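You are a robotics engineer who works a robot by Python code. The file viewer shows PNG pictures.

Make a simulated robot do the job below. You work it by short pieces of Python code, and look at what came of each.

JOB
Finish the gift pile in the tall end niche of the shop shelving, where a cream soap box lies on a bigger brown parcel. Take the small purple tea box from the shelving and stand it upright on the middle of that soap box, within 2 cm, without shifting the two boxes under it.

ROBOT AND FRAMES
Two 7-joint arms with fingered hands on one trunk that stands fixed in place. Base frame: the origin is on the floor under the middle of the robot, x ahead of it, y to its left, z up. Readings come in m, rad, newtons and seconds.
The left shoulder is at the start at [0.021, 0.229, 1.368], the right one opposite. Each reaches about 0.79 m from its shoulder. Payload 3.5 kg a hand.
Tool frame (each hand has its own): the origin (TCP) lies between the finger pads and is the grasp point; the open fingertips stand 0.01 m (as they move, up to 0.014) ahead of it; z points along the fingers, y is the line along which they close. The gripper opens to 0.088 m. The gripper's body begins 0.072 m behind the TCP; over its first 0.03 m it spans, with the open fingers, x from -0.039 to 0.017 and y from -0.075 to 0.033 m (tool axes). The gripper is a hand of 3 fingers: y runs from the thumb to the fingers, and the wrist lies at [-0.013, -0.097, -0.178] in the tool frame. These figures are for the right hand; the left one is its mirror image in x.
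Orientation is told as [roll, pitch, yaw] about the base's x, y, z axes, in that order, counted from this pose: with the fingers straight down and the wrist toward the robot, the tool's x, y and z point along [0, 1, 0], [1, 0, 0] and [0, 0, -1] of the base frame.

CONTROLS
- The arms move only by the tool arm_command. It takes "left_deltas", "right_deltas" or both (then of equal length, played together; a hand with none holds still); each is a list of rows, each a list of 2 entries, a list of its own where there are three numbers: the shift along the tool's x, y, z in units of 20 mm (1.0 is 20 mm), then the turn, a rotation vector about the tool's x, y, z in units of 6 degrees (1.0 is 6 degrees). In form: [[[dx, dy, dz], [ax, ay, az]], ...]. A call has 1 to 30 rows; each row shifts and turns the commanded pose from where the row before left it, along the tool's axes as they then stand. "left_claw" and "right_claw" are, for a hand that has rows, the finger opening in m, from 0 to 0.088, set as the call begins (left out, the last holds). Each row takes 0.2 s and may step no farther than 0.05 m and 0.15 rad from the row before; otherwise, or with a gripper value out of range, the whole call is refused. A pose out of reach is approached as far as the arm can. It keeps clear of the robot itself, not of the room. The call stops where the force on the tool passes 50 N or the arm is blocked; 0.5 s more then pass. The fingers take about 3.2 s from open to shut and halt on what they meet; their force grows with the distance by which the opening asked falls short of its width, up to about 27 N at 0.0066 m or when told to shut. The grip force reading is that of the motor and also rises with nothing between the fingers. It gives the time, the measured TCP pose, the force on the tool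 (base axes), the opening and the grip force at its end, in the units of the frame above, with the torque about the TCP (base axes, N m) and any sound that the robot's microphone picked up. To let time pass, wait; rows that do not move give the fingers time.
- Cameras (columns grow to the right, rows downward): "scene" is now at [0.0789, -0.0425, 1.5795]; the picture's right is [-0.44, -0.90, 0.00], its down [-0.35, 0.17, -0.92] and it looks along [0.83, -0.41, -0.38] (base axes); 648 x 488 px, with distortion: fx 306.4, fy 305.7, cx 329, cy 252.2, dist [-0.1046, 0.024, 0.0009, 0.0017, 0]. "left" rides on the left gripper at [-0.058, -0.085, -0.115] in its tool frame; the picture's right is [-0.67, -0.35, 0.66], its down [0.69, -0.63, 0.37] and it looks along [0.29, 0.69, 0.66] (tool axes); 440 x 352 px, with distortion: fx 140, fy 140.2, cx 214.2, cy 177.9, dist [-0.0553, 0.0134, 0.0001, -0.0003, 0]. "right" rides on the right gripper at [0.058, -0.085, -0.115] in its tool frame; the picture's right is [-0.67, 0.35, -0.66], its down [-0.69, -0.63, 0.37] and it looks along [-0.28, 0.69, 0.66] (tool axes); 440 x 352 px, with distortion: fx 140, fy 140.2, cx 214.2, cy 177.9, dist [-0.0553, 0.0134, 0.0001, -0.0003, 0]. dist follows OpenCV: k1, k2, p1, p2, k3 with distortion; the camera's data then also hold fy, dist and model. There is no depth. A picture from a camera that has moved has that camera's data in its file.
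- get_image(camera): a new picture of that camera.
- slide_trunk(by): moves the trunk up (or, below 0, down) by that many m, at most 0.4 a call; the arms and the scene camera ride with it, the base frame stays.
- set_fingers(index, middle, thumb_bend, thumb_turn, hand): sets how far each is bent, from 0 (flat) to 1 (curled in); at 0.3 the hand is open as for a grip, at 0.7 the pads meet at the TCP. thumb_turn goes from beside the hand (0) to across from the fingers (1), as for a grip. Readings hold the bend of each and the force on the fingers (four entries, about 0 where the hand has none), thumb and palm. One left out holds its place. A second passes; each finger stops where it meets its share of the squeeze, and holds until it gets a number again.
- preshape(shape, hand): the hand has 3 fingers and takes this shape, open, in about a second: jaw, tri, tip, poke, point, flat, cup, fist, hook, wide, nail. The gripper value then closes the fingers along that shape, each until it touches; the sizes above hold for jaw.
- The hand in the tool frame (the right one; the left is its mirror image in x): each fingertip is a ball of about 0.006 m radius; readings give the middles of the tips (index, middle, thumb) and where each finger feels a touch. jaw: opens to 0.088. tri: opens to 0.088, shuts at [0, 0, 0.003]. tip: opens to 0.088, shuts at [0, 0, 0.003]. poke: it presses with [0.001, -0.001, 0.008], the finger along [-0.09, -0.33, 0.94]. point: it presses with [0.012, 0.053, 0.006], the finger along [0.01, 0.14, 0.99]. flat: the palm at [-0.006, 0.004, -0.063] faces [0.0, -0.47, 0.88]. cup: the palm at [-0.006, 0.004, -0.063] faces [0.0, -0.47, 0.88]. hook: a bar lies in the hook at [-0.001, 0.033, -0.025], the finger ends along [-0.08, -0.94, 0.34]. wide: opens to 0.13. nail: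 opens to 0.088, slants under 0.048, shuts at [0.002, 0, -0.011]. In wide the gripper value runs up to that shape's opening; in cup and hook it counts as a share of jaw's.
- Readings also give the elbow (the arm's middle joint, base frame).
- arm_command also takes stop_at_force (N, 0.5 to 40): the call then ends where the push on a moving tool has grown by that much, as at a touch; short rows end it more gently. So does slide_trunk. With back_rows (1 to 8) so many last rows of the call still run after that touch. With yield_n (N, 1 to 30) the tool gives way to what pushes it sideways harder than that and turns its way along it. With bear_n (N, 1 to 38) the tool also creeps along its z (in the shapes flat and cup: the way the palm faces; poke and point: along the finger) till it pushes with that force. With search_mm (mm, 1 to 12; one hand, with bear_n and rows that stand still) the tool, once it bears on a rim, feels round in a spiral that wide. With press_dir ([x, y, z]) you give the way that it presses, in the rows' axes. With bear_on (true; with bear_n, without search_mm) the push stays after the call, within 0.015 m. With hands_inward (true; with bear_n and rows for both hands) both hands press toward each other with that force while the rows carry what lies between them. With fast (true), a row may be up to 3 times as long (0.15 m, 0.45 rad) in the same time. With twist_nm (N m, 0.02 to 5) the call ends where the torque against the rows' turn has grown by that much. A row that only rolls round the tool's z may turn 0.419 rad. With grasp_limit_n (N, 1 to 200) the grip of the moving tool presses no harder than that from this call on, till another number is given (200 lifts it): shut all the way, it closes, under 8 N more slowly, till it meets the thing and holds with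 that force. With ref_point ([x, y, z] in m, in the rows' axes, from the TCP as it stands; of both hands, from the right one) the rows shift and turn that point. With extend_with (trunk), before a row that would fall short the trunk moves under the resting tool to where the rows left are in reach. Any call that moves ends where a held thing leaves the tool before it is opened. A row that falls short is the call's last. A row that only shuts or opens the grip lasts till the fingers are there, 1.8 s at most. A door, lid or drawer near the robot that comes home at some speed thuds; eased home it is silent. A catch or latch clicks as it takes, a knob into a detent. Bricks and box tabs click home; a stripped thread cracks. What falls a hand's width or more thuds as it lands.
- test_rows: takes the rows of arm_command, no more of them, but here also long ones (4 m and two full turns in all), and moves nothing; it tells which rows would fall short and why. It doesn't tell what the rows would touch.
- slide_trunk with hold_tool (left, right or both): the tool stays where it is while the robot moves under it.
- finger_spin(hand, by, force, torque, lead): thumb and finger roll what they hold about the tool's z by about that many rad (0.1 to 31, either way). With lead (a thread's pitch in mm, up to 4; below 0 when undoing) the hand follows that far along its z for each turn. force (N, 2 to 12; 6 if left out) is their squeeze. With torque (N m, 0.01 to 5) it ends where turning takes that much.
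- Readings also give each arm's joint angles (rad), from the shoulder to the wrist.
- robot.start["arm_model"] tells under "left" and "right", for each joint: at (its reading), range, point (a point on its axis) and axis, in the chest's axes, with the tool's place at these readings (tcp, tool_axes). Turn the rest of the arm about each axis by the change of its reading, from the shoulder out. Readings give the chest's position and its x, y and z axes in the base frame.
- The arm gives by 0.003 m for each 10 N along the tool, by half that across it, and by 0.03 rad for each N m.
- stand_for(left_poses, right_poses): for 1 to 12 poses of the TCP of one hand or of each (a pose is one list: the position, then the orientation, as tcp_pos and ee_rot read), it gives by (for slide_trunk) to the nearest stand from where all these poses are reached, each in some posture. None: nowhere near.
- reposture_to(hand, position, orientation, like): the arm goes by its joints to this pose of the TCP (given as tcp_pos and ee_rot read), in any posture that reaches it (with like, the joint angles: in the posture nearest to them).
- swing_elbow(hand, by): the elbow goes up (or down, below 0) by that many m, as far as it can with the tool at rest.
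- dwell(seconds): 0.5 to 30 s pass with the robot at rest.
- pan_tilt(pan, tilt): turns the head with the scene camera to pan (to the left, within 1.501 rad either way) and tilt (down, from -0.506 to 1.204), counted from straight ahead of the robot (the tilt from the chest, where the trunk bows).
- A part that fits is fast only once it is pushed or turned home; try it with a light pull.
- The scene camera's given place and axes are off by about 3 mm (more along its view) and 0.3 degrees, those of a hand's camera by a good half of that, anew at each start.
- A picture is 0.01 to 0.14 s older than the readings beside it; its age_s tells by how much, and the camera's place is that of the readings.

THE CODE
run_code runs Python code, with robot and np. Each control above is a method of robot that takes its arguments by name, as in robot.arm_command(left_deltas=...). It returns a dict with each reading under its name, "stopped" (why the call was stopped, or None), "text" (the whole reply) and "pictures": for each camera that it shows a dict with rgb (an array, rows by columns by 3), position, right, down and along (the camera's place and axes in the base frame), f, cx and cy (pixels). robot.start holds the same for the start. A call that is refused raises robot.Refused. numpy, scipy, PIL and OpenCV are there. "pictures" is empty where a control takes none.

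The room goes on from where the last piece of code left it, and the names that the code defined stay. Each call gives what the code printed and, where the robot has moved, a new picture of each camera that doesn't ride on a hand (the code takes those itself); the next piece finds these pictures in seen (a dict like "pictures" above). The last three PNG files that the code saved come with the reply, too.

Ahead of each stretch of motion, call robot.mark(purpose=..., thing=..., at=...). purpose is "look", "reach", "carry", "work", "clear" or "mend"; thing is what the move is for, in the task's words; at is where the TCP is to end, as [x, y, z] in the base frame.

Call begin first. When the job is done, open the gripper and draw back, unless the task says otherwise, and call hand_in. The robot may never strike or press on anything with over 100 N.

Request:
begin()

```text
The code runs in /workdir/runs/start0.
t: 0.0
left_tcp_pos: [0.3406, -0.0452, 1.6633]
left_ee_rot: [0.0, 0.0, 0.0]
left_wrist_force: [-0.7, -0.7, 0.3]
left_torque: [0.02, -0.04, 0.01]
left_opening: 0.0876
left_gripper_force: 0.1
left_shape: jaw
left_bend: [0.3, 0.3, 0.3, 0.97]
left_finger forces: [0.0, 0.0, 0.0, 0.1, 0.0, 0.1]
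left_fingertips: [[-0.0053, 0.0484, 0.0022], [0.0088, 0.0499, 0.0031], [-0.0003, -0.0501, 0.0014]]
left_joint angles: [2.709, 0.333, -1.375, 0.457, 2.859, -2.557, 1.792]
left_elbow: [0.1441, 0.1289, 1.6256]
right_tcp_pos: [0.2589, -0.3553, 1.6626]
right_ee_rot: [-0.001, -0.001, 0.0]
right_wrist_force: [-0.3, 0.1, -0.4]
right_torque: [0.03, 0.0, 0.01]
right_opening: 0.0874
right_gripper_force: 0.1
right_shape: jaw
right_bend: [0.3, 0.3, 0.3, 0.97]
right_finger forces: [0.1, 0.0, 0.0, 0.0, 0.1, 0.0]
right_fingertips: [[0.0046, 0.0481, 0.0014], [-0.0092, 0.0497, 0.0029], [0.0003, -0.0494, 0.0011]]
right_joint angles: [2.824, 0.265, 1.576, 1.223, 0.005, 2.648, 1.007]
right_elbow: [0.1171, -0.1628, 1.6458]
trunk travel left (down, up): [-0.405, 0.05]
chest position: [-0.0262, -0.0005, 1.3299]
chest axes: [[1.0, 0.0, -0.0086], [0.0, 1.0, 0.0009], [0.0086, -0.0009, 1.0]]
head pan, tilt: [-0.459, 0.386]
at 0 s; pictures: scene
```

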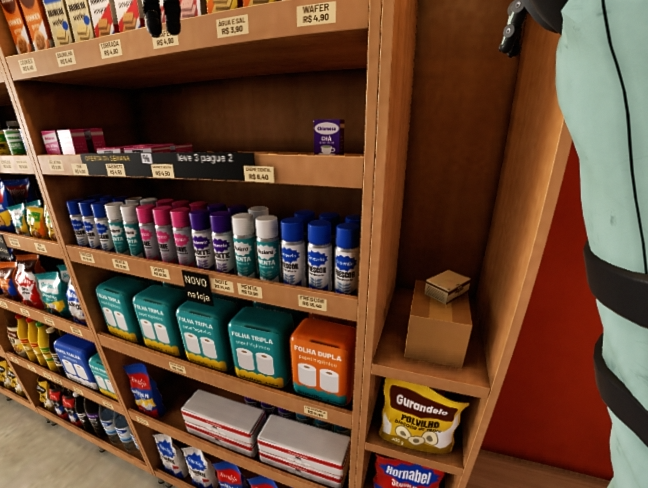

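```python
import numpy as np, cv2
from PIL import Image
print(robot.start.keys())
print(robot.start['arm_model'])
p=robot.start['pictures']['scene']
print({k:v for k,v in p.items() if k!='rgb'})
Image.fromarray(p['rgb']).resize((1296,976),Image.LANCZOS).save('s0.png')
P0=p
for c in ['left','right']:
    r=robot.get_image(camera=c)
    q=r['pictures'][c]
    print({k:v for k,v in q.items() if k!='rgb'})
    Image.fromarray(q['rgb']).resize((1100,880),Image.LANCZOS).save(c+'0.png')
    globals()['P0'+c]=q
```

```text
dict_keys(['stopped', 'text', 't', 'left_tcp_pos', 'left_ee_rot', 'left_wrist_force', 'left_torque', 'left_opening', 'left_gripper_force', 'left_shape', 'left_bend', 'left_finger forces', 'left_fingertips', 'left_joint angles', 'left_elbow', 'right_tcp_pos', 'right_ee_rot', 'right_wrist_force', 'right_torque', 'right_opening', 'right_gripper_force', 'right_shape', 'right_bend', 'right_finger forces', 'right_fingertips', 'right_joint angles', 'right_elbow', 'trunk travel left (down, up)', 'chest position', 'chest axes', 'head pan, tilt', 'pictures', 'arm_model'])
{'left': {'at': [2.70962, 0.33388, -1.37567, 0.4578, 2.85937, -2.55708, 1.79228], 'range': [[-1.15192, 2.96706], [-0.40143, 2.56563], [-2.56563, 2.56563], [0.03491, 2.51327], [-2.86234, 2.86234], [-2.86234, 2.86234], [-3.00197, 3.00197]], 'point': [[0.0387, 0.1741, 0.001], [0.047, 0.2303, 0.0373], [0.0848, 0.2091, 0.1166], [0.1681, 0.1315, 0.2963], [0.2054, 0.0951, 0.3769], [0.2643, -0.0292, 0.5142], [0.2978, -0.0293, 0.4706]], 'axis': [[0.0003, -0.9556, -0.2947], [-0.9085, -0.1234, 0.3992], [-0.4176, 0.2351, -0.8777], [0.8941, -0.0659, -0.4431], [-0.303, 0.6396, -0.7065], [-0.9747, 0.19, -0.118], [-0.609, 0.0011, 0.7932]], 'slides': [False, False, False, False, False, False, False], 'tcp': [0.3627, -0.0421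, 0.3373], 'tool_axes': [[-0.0001, 1.0, -0.0015], [1.0, 0.0001, 0.009], [0.009, -0.0015, -1.0]]}, 'right': {'at': [2.82324, 0.26442, 1.5769, 1.22382, 0.00506, 2.64854, 1.00618], 'range': [[-1.15192, 2.96706], [-0.40143, 2.56563], [-2.56563, 2.56563], [0.03491, 2.51327], [-2.86234, 2.86234], [-2.86234, 2.86234], [-3.00197, 3.00197]], 'point': [[0.0387, -0.1719, 0.0013], [0.0449, -0.2278, 0.0385], [0.0731, -0.1993, 0.1194], [0.1394, -0.1601, 0.3178], [0.1588, -0.2138, 0.3949], [0.1825, -0.3657, 0.5139], [0.216, -0.3657, 0.4703]], 'axis': [[-0.0003, -0.9551, 0.2963], [0.95, -0.0928, -0.2981], [0.312, 0.3152, 0.8963], [0.9499, -0.087, -0.3001], [0.1217, -0.7815, 0.612], [0.8847, -0.4635, 0.0495], [0.6091, -0.0011, -0.7931]], 'slides': [False, False, False, False, False, False, False], 'tcp': [0.281, -0.3532, 0.3369], 'tool_axes': [[0.0002, 1.0, -0.0012], [1.0, -0.0002, 0.0092], [0.0092, -0.0012, -1.0]]}}
{'position': array([ 0.0789, -0.0425,  1.5795]), 'right': array([-0.4434, -0.8963,  0.003 ]), 'down': array([-0.3457,  0.1679, -0.9232]), 'along': array([ 0.827 , -0.4104, -0.3843]), 'f': 306.4, 'cx': 329.0, 'cy': 252.2, 'fy': 305.7, 'dist': array([-0.1046,  0.024 ,  0.0009,  0.0017,  0.    ]), 'model': 'radial', 'age_s': 0.027}
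{'position': array([ 0.2557, -0.1034,  1.7791]), 'right': array([-0.3494, -0.669 , -0.6561]), 'down': array([-0.6303,  0.6858, -0.3638]), 'along': array([ 0.6933,  0.2865, -0.6613]), 'f': 140.0, 'cx': 214.2, 'cy': 177.9, 'fy': 140.2, 'dist': array([-0.0553,  0.0134,  0.0001, -0.0003,  0.    ]), 'model': 'radial', 'age_s': 0.041}
{'position': array([ 0.1732, -0.2965,  1.7796]), 'right': array([ 0.3492, -0.6703,  0.6547]), 'down': array([-0.6289, -0.6857, -0.3665]), 'along': array([ 0.6946, -0.2837, -0.661 ]), 'f': 140.0, 'cx': 214.2, 'cy': 177.9, 'fy': 140.2, 'dist': array([-0.0553,  0.0134,  0.0001, -0.0003,  0.    ]), 'model': 'radial', 'age_s': 0.042}
at 0 s; pictures: s0.png, left0.png, right0.png
```

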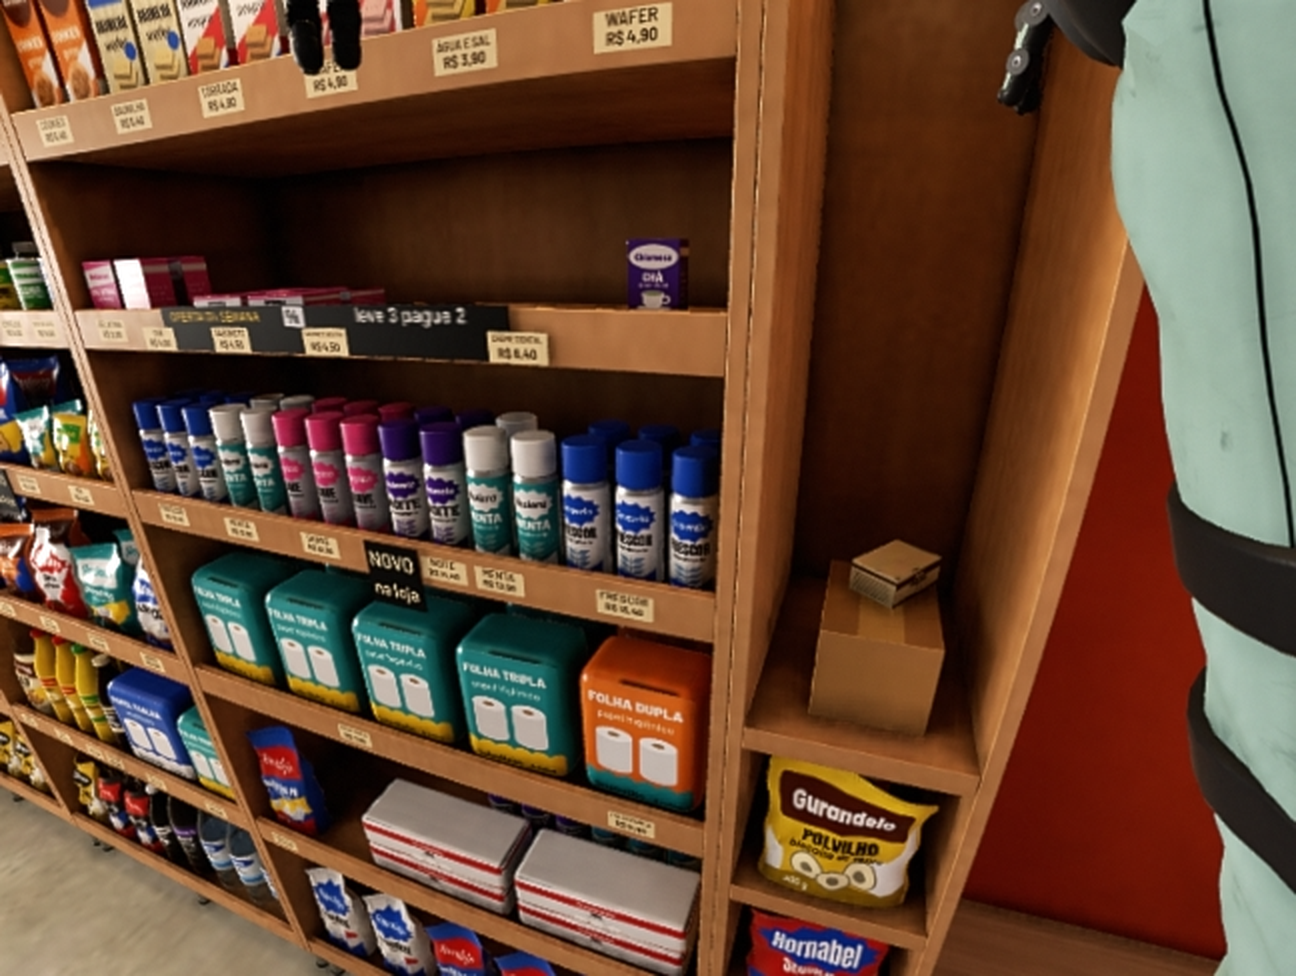

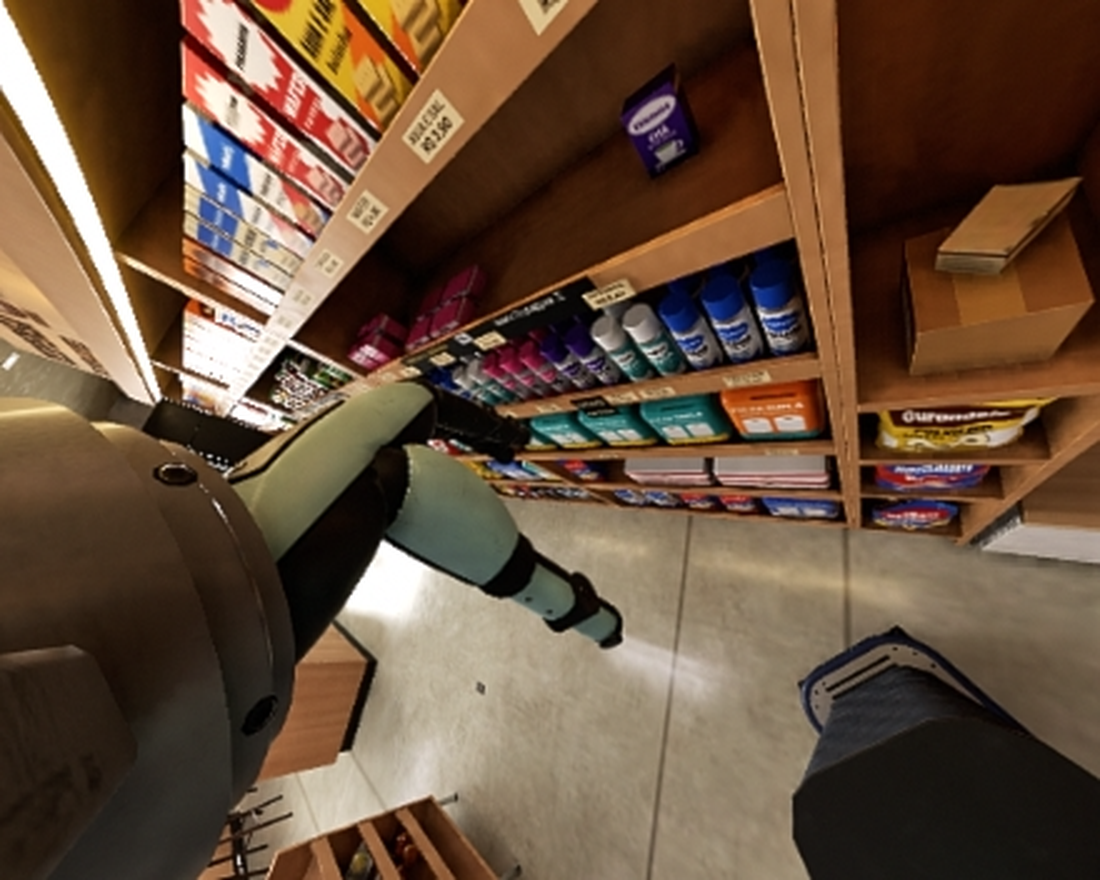

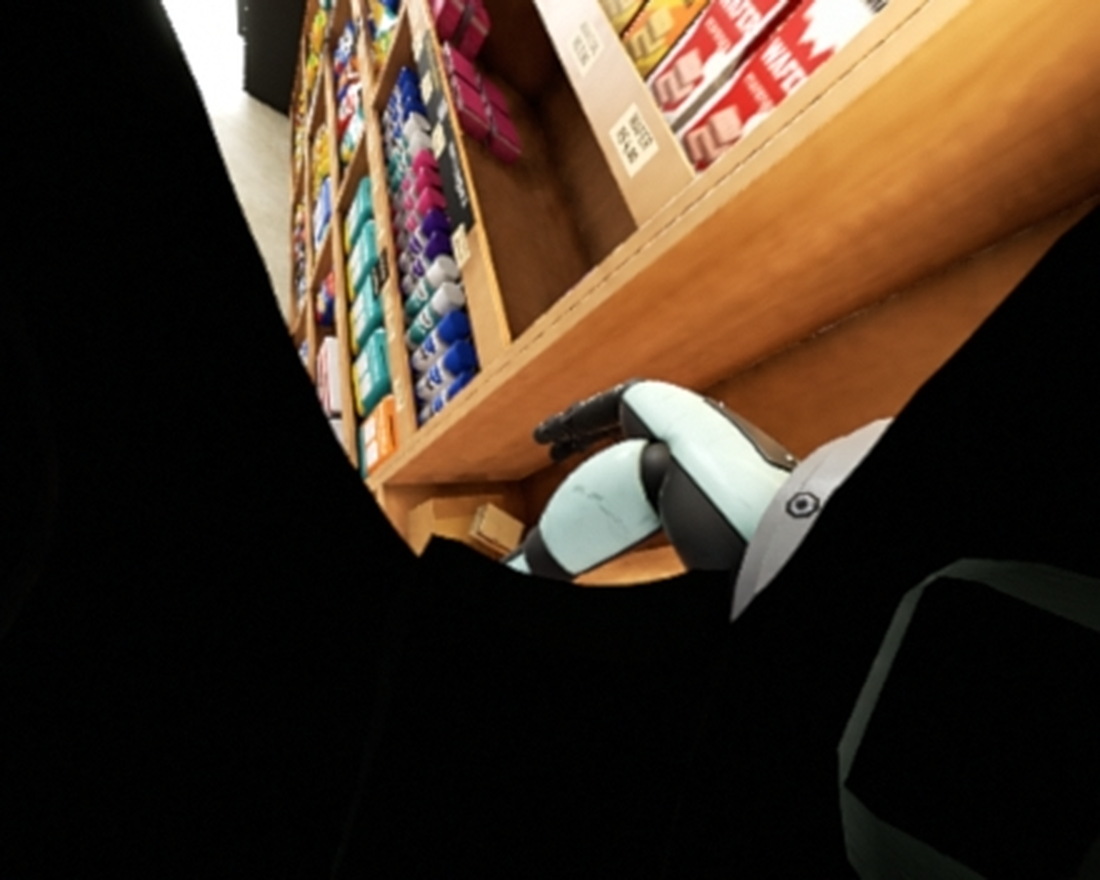

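```python
def crop(p,x0,y0,x1,y1,s,name,gain=1.0,grid=10,pts=None,lines=None):
    im=p['rgb'][y0:y1,x0:x1].astype(float)
    im=np.clip(255*(im/255)**(1/gain),0,255).astype(np.uint8)
    im=cv2.resize(im,None,fx=s,fy=s,interpolation=cv2.INTER_CUBIC)
    im=np.ascontiguousarray(im)
    T=lambda u,v:(int(round((u-x0+.5)*s)),int(round((v-y0+.5)*s)))
    for x in range((x0//grid+1)*grid,x1,grid):
        a=T(x,0)[0]; cv2.line(im,(a,0),(a,8),(0,255,0),1); cv2.putText(im,str(x),(a-12,20),0,0.4,(0,255,0),1)
        for y in range((y0//grid+1)*grid,y1,grid):
            cv2.circle(im,T(x,y),1,(0,255,0),-1)
    for y in range((y0//grid+1)*grid,y1,grid):
        a=T(0,y)[1]; cv2.line(im,(0,a),(8,a),(0,255,0),1); cv2.putText(im,str(y),(10,a+4),0,0.4,(0,255,0),1)
    if pts is not None:
        for u,v in pts: cv2.drawMarker(im,T(u,v),(0,255,255),cv2.MARKER_CROSS,10,1)
    if lines is not None:
        for a,b in lines:
            uv=[proj(p,np.array(a)+(np.array(b)-np.array(a))*t) for t in np.linspace(0,1,12)]
            for i in range(11): cv2.line(im,T(*uv[i]),T(*uv[i+1]),(0,255,255),1,cv2.LINE_AA)
    Image.fromarray(im).save(name)
def K(p): return np.array([[p['f'],0,p['cx']],[0,p['fy'],p['cy']],[0,0,1.]])
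def Rc(p): return np.array([p['right'],p['down'],p['along']]).T
def ray(p,u,v):
    n=cv2.undistortPointsIter(np.array([[[u,v]]],float),K(p),np.array(p['dist']),None,None,(3,100,1e-9))[0,0]
    d=Rc(p)@np.array([n[0],n[1],1]); return np.array(p['position']),d/np.linalg.norm(d)
def proj(p,X):
    c=Rc(p).T@(np.array(X)-p['position'])
    return cv2.projectPoints(c.reshape(1,1,3),np.zeros(3),np.zeros(3),K(p),np.array(p['dist']))[0][0,0]
def tri(*obs):
    A=np.zeros((3,3));b=np.zeros(3)
    rs=[ray(*o) for o in obs]
    for o,d in rs:
        M=np.eye(3)-np.outer(d,d);A+=M;b+=M@o
    X=np.linalg.solve(A,b)
    return X.round(4),[round(float(np.linalg.norm(np.cross(X-o,d))),4) for o,d in rs]
def onplane(p,u,v,ax,val):
    o,d=ray(p,u,v); return (o+d*(val-o[ax])/d[ax]).round(4)
def avg(cam,n=6):
    ps=[robot.get_image(camera=cam)['pictures'][cam] for i in range(n)]
    q=dict(ps[0]); q['rgb']=np.mean([a['rgb'] for a in ps],0).round().astype(np.uint8); return q
S0=avg('scene');L0=avg('left');R0=avg('right')
crop(S0,295,105,385,200,11,'a.png',1.5)
crop(L0,235,10,335,110,10,'b.png',1.5)
```

```text
at 0 s; pictures: a.png, b.png
```

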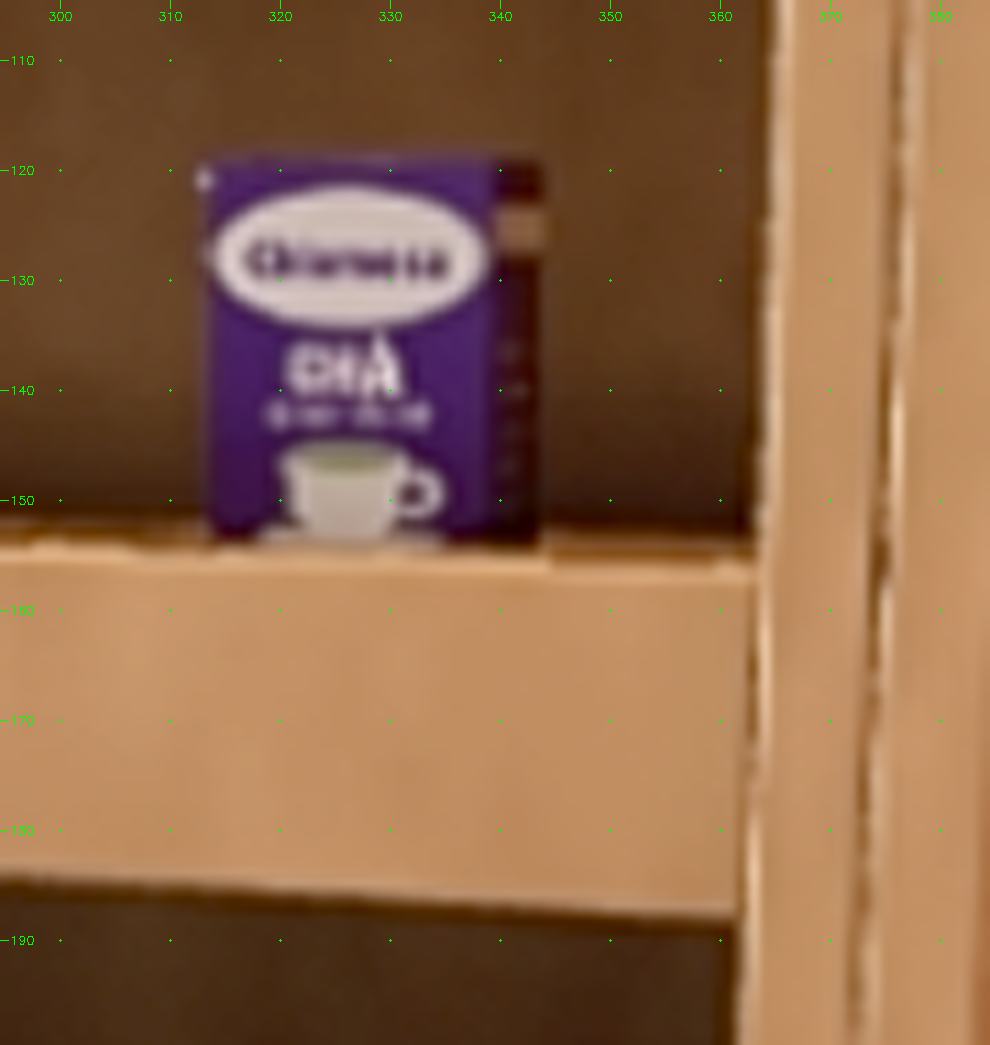

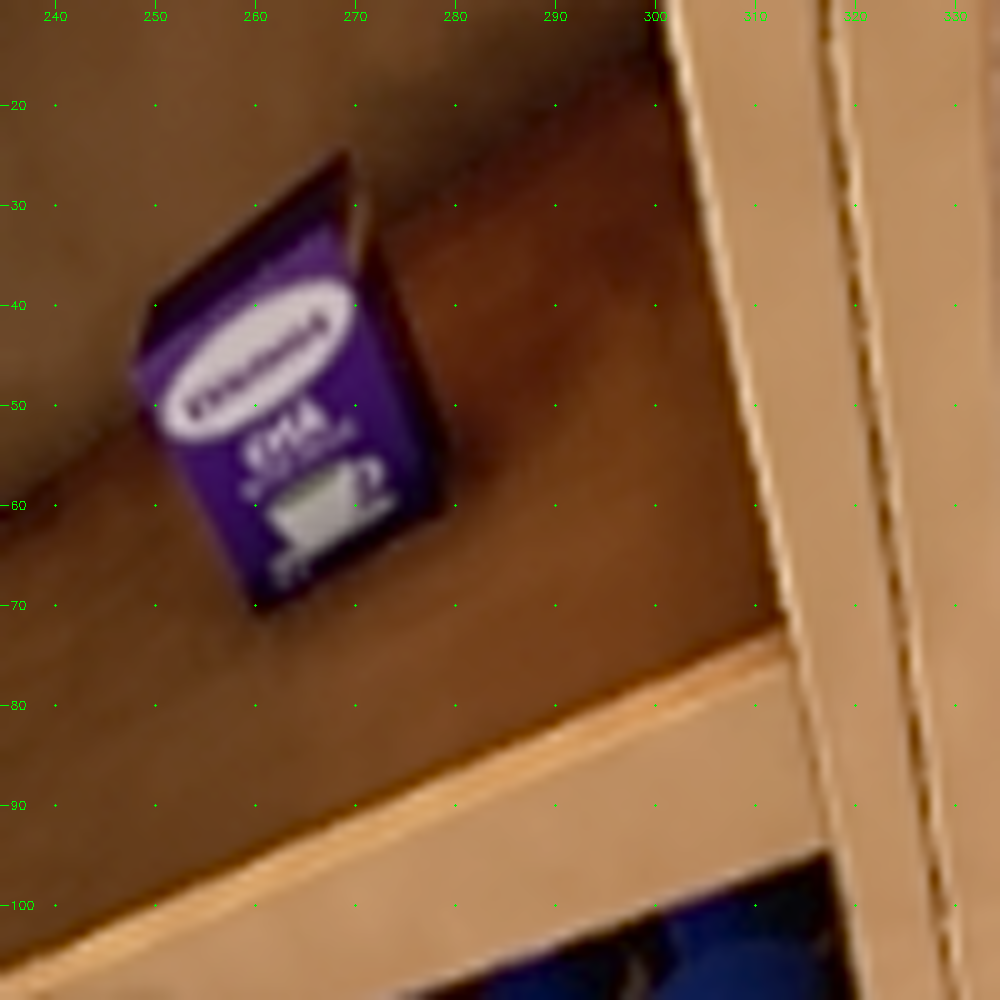

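```python
crop(S0,365,255,505,405,7,'a.png',1.5)
crop(L0,335,55,440,175,9,'b.png',1.5)
crop(R0,140,170,240,250,10,'c.png',1.3)
```

```text
at 0 s; pictures: a.png, b.png, c.png
```

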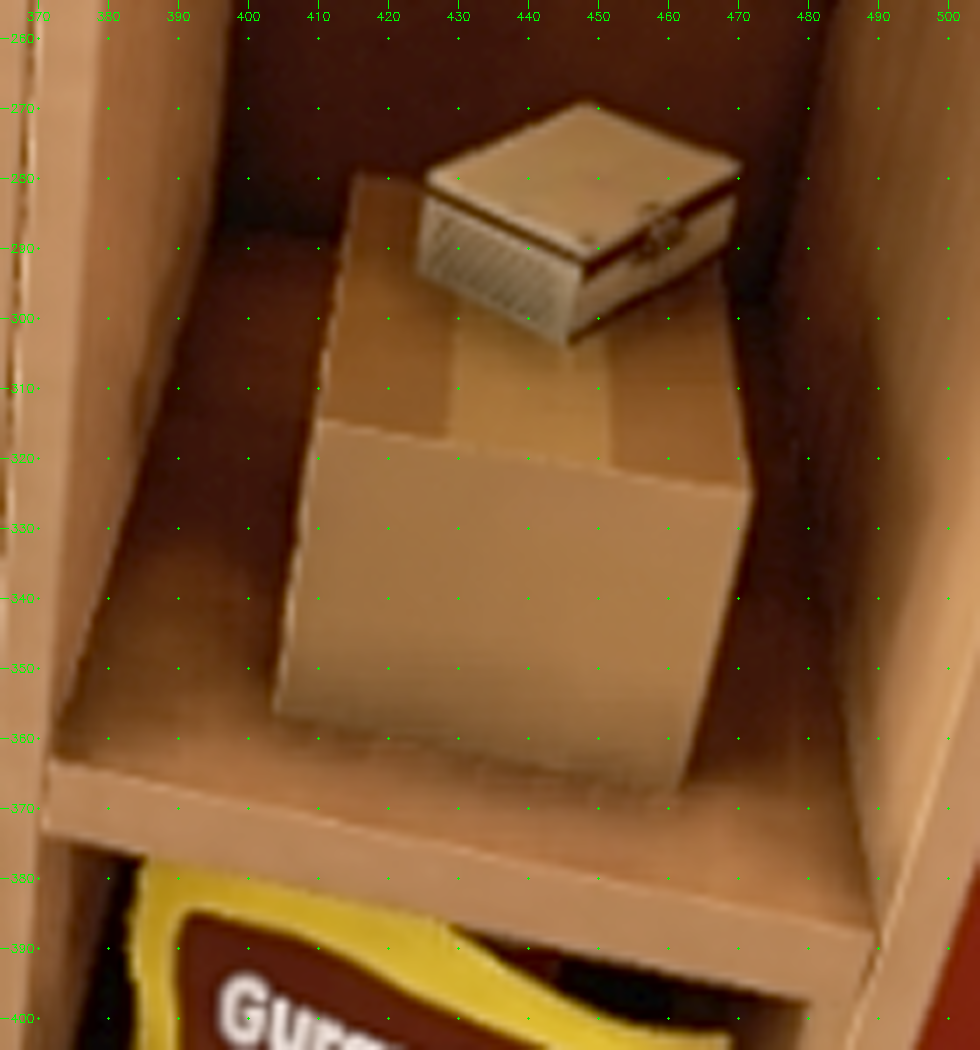

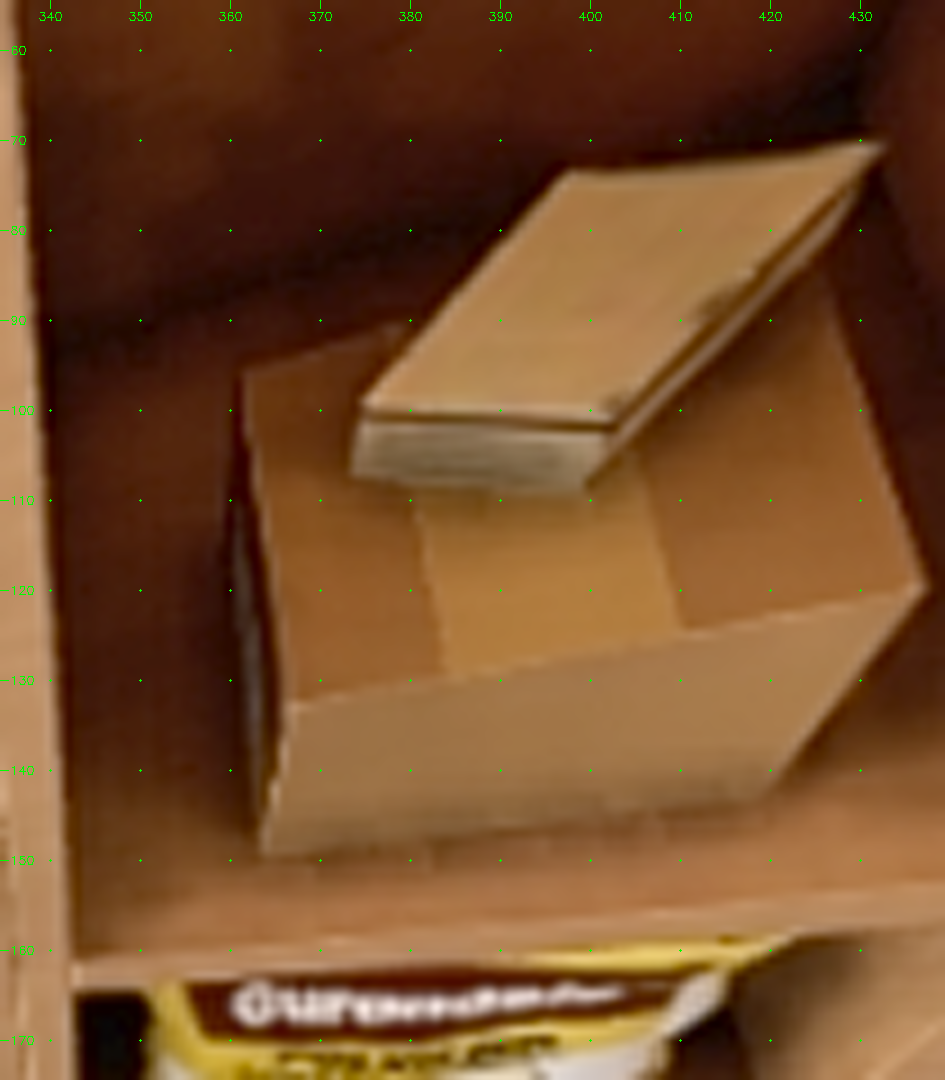

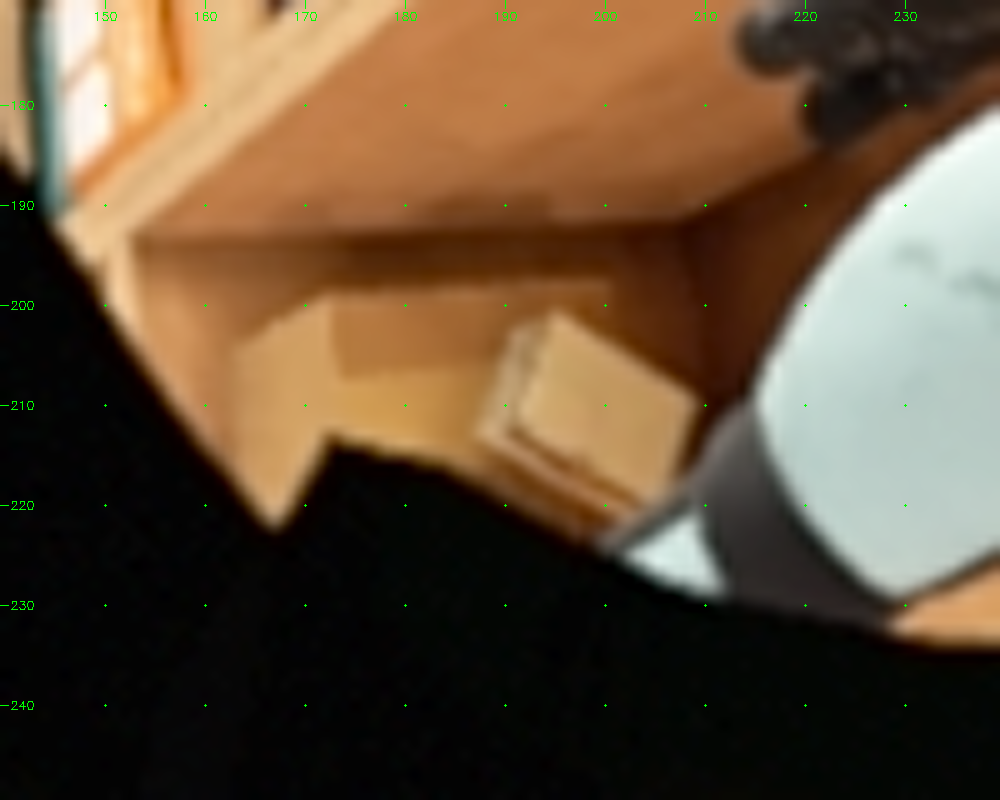

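```python
np.set_printoptions(suppress=True,precision=4,linewidth=150)
pts={
'tea TL':[(S0,313.2,119),(L0,247.6,46)],
'tea TR':[(S0,339.5,119),(L0,267.7,31.5)],
'tea TRback':[(S0,344,119),(L0,269.3,24.2)],
'tea logo':[(S0,326.3,127.8),(L0,260.3,45.5)],
'tea cup':[(S0,326,146),(L0,265.2,58.3)],
'lip top R':[(S0,363.3,157),(L0,313.5,75)],
'lip bot R':[(S0,361.5,188.2),(L0,317.5,94.3)],
'soap L':[(S0,425.3,279.7),(L0,374.5,99.3),(R0,194.7,200.7)],
'soap B':[(S0,448.3,269),(L0,397.5,73.5),(R0,209.3,209.7)],
'soap R':[(S0,470.7,278),(L0,432.7,70.2)],
'soap F':[(S0,448.3,291.5),(L0,402.5,101),(R0,191.2,211.3)],
'soap Fbot':[(S0,446,304),(L0,399,109.2),(R0,187,213)],
'parcel FL':[(S0,410,314.5),(L0,366.3,132.7),(R0,172.3,199)],
'parcel FR':[(S0,472,324.5),(L0,437.3,119.7)],
'parcel BL':[(S0,415.3,279.3),(L0,361.3,95.8),(R0,200.5,197.3)],
'parcel FLbot':[(S0,403.8,356.3),(L0,363.3,149.5),(R0,163,204.3)],
'parcel FRbot':[(S0,461.5,367.5),(L0,419.5,142.5)],
'niche FL':[(S0,371.8,362.7),(L0,342.7,161.3),(R0,152.7,193)],
}
for k,o in pts.items(): print(k,*tri(*o), tri(*o[:2])[0] if len(o)>2 else '')
crop(S0,260,0,648,300,3,'a.png',1.3,grid=20)
crop(R0,160,0,440,200,4,'b.png',1.0,grid=20)
crop(L0,120,0,440,230,4,'c.png',1.2,grid=20)
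```

```text
tea TL [ 0.7331 -0.3235  1.5967] [0.0037, 0.0037] 
tea TR [ 0.6894 -0.3647  1.5959] [0.0038, 0.0038] 
tea TRback [ 0.7098 -0.3869  1.5966] [0.0035, 0.0035] 
tea logo [ 0.7098 -0.3439  1.5782] [0.0036, 0.0036] 
tea cup [ 0.7106 -0.3427  1.5401] [0.0044, 0.0044] 
lip top R [ 0.514  -0.3157  1.5334] [0.0035, 0.0035] 
lip bot R [ 0.5113 -0.313   1.4832] [0.0034, 0.0034] 
soap L [ 0.515  -0.4876  1.2705] [0.0051, 0.0046, 0.0019] [ 0.5196 -0.4936  1.266 ]
soap B [ 0.5315 -0.5741  1.2705] [0.0055, 0.0047, 0.0014] [ 0.5348 -0.5793  1.2671]
soap R [ 0.4773 -0.5891  1.2672] [0.0053, 0.0053] 
soap F [ 0.4612 -0.5002  1.2667] [0.0066, 0.0031, 0.0036] [ 0.463  -0.5061  1.2617]
soap Fbot [ 0.4597 -0.4986  1.2371] [0.0064, 0.004, 0.0025] [ 0.462  -0.5041  1.2322]
parcel FL [ 0.4673 -0.4088  1.2336] [0.0061, 0.0043, 0.0018] [ 0.469  -0.412   1.2301]
parcel FR [ 0.384  -0.4939  1.2327] [0.0046, 0.0046] 
parcel BL [ 0.5759 -0.5174  1.2358] [0.005, 0.0045, 0.0015] [ 0.58   -0.5222  1.232 ]
parcel FLbot [ 0.4707 -0.41    1.1241] [0.0067, 0.0039, 0.0034] [ 0.4707 -0.4124  1.1207]
parcel FRbot [ 0.3852 -0.4956  1.1232] [0.0048, 0.0048] 
niche FL [ 0.4832 -0.3375  1.125 ] [0.0054, 0.0042, 0.0013] [ 0.4841 -0.339   1.1224]
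at 0 s; pictures: a.png, b.png, c.png
```

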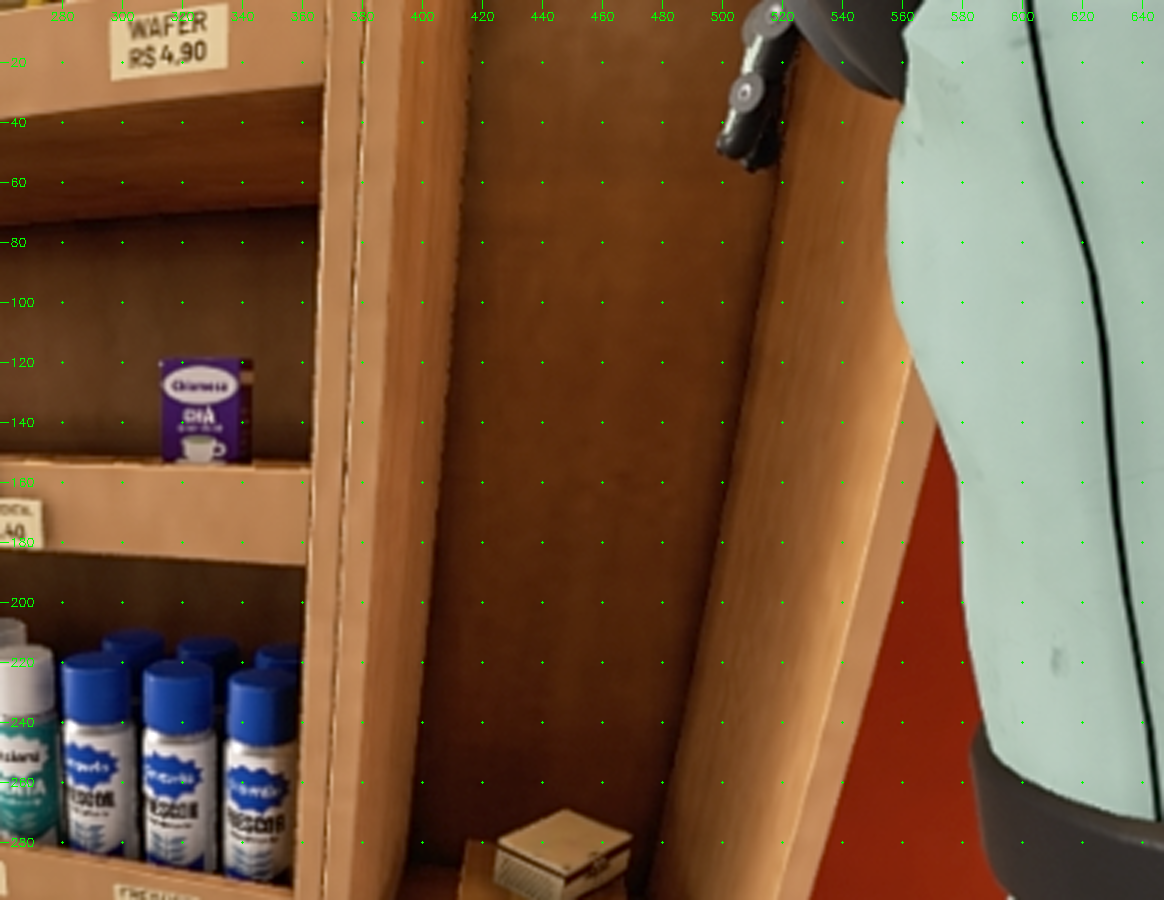

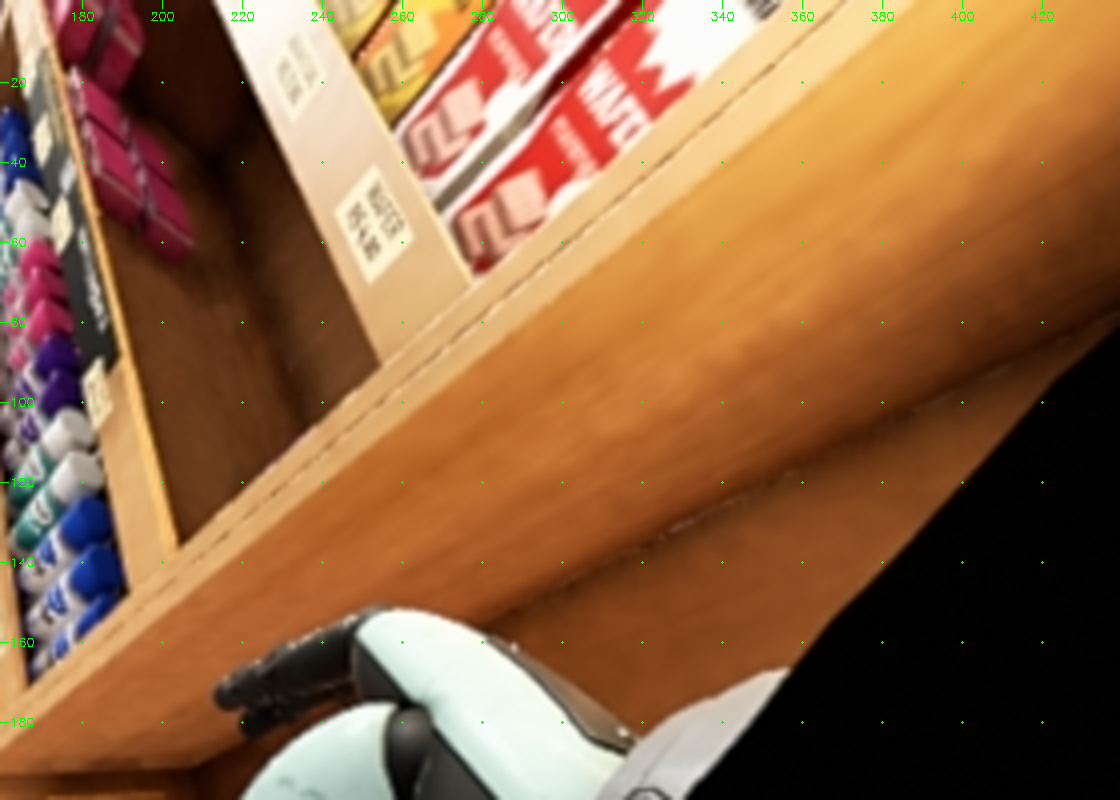

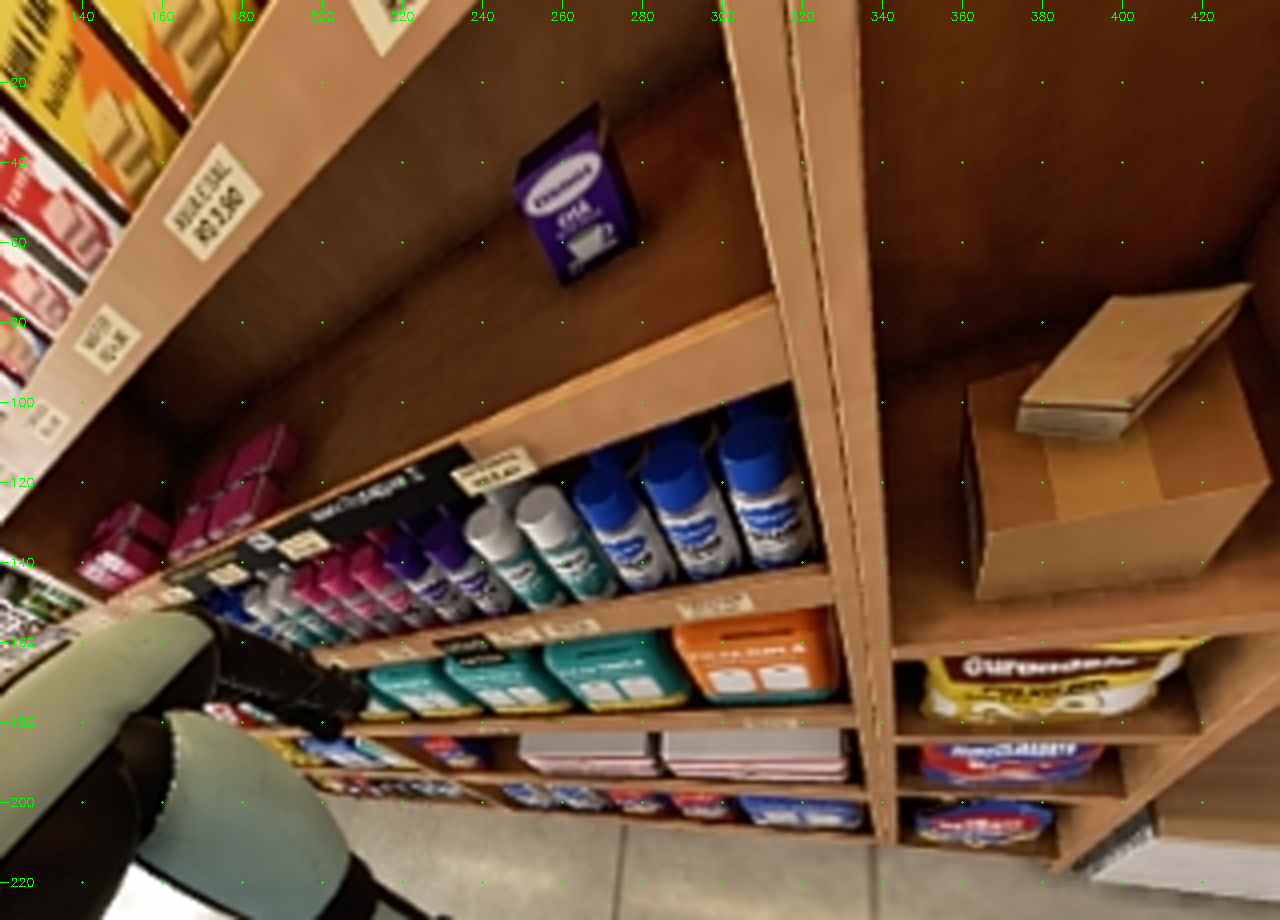

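```python
crop(S0,135,0,385,75,5,'a.png',1.2,grid=10)
crop(L0,125,10,265,145,8,'b.png',1.2,grid=10)
crop(S0,170,140,380,330,5,'c.png',1.2,grid=10)
```

```text
at 0 s; pictures: a.png, b.png, c.png
```

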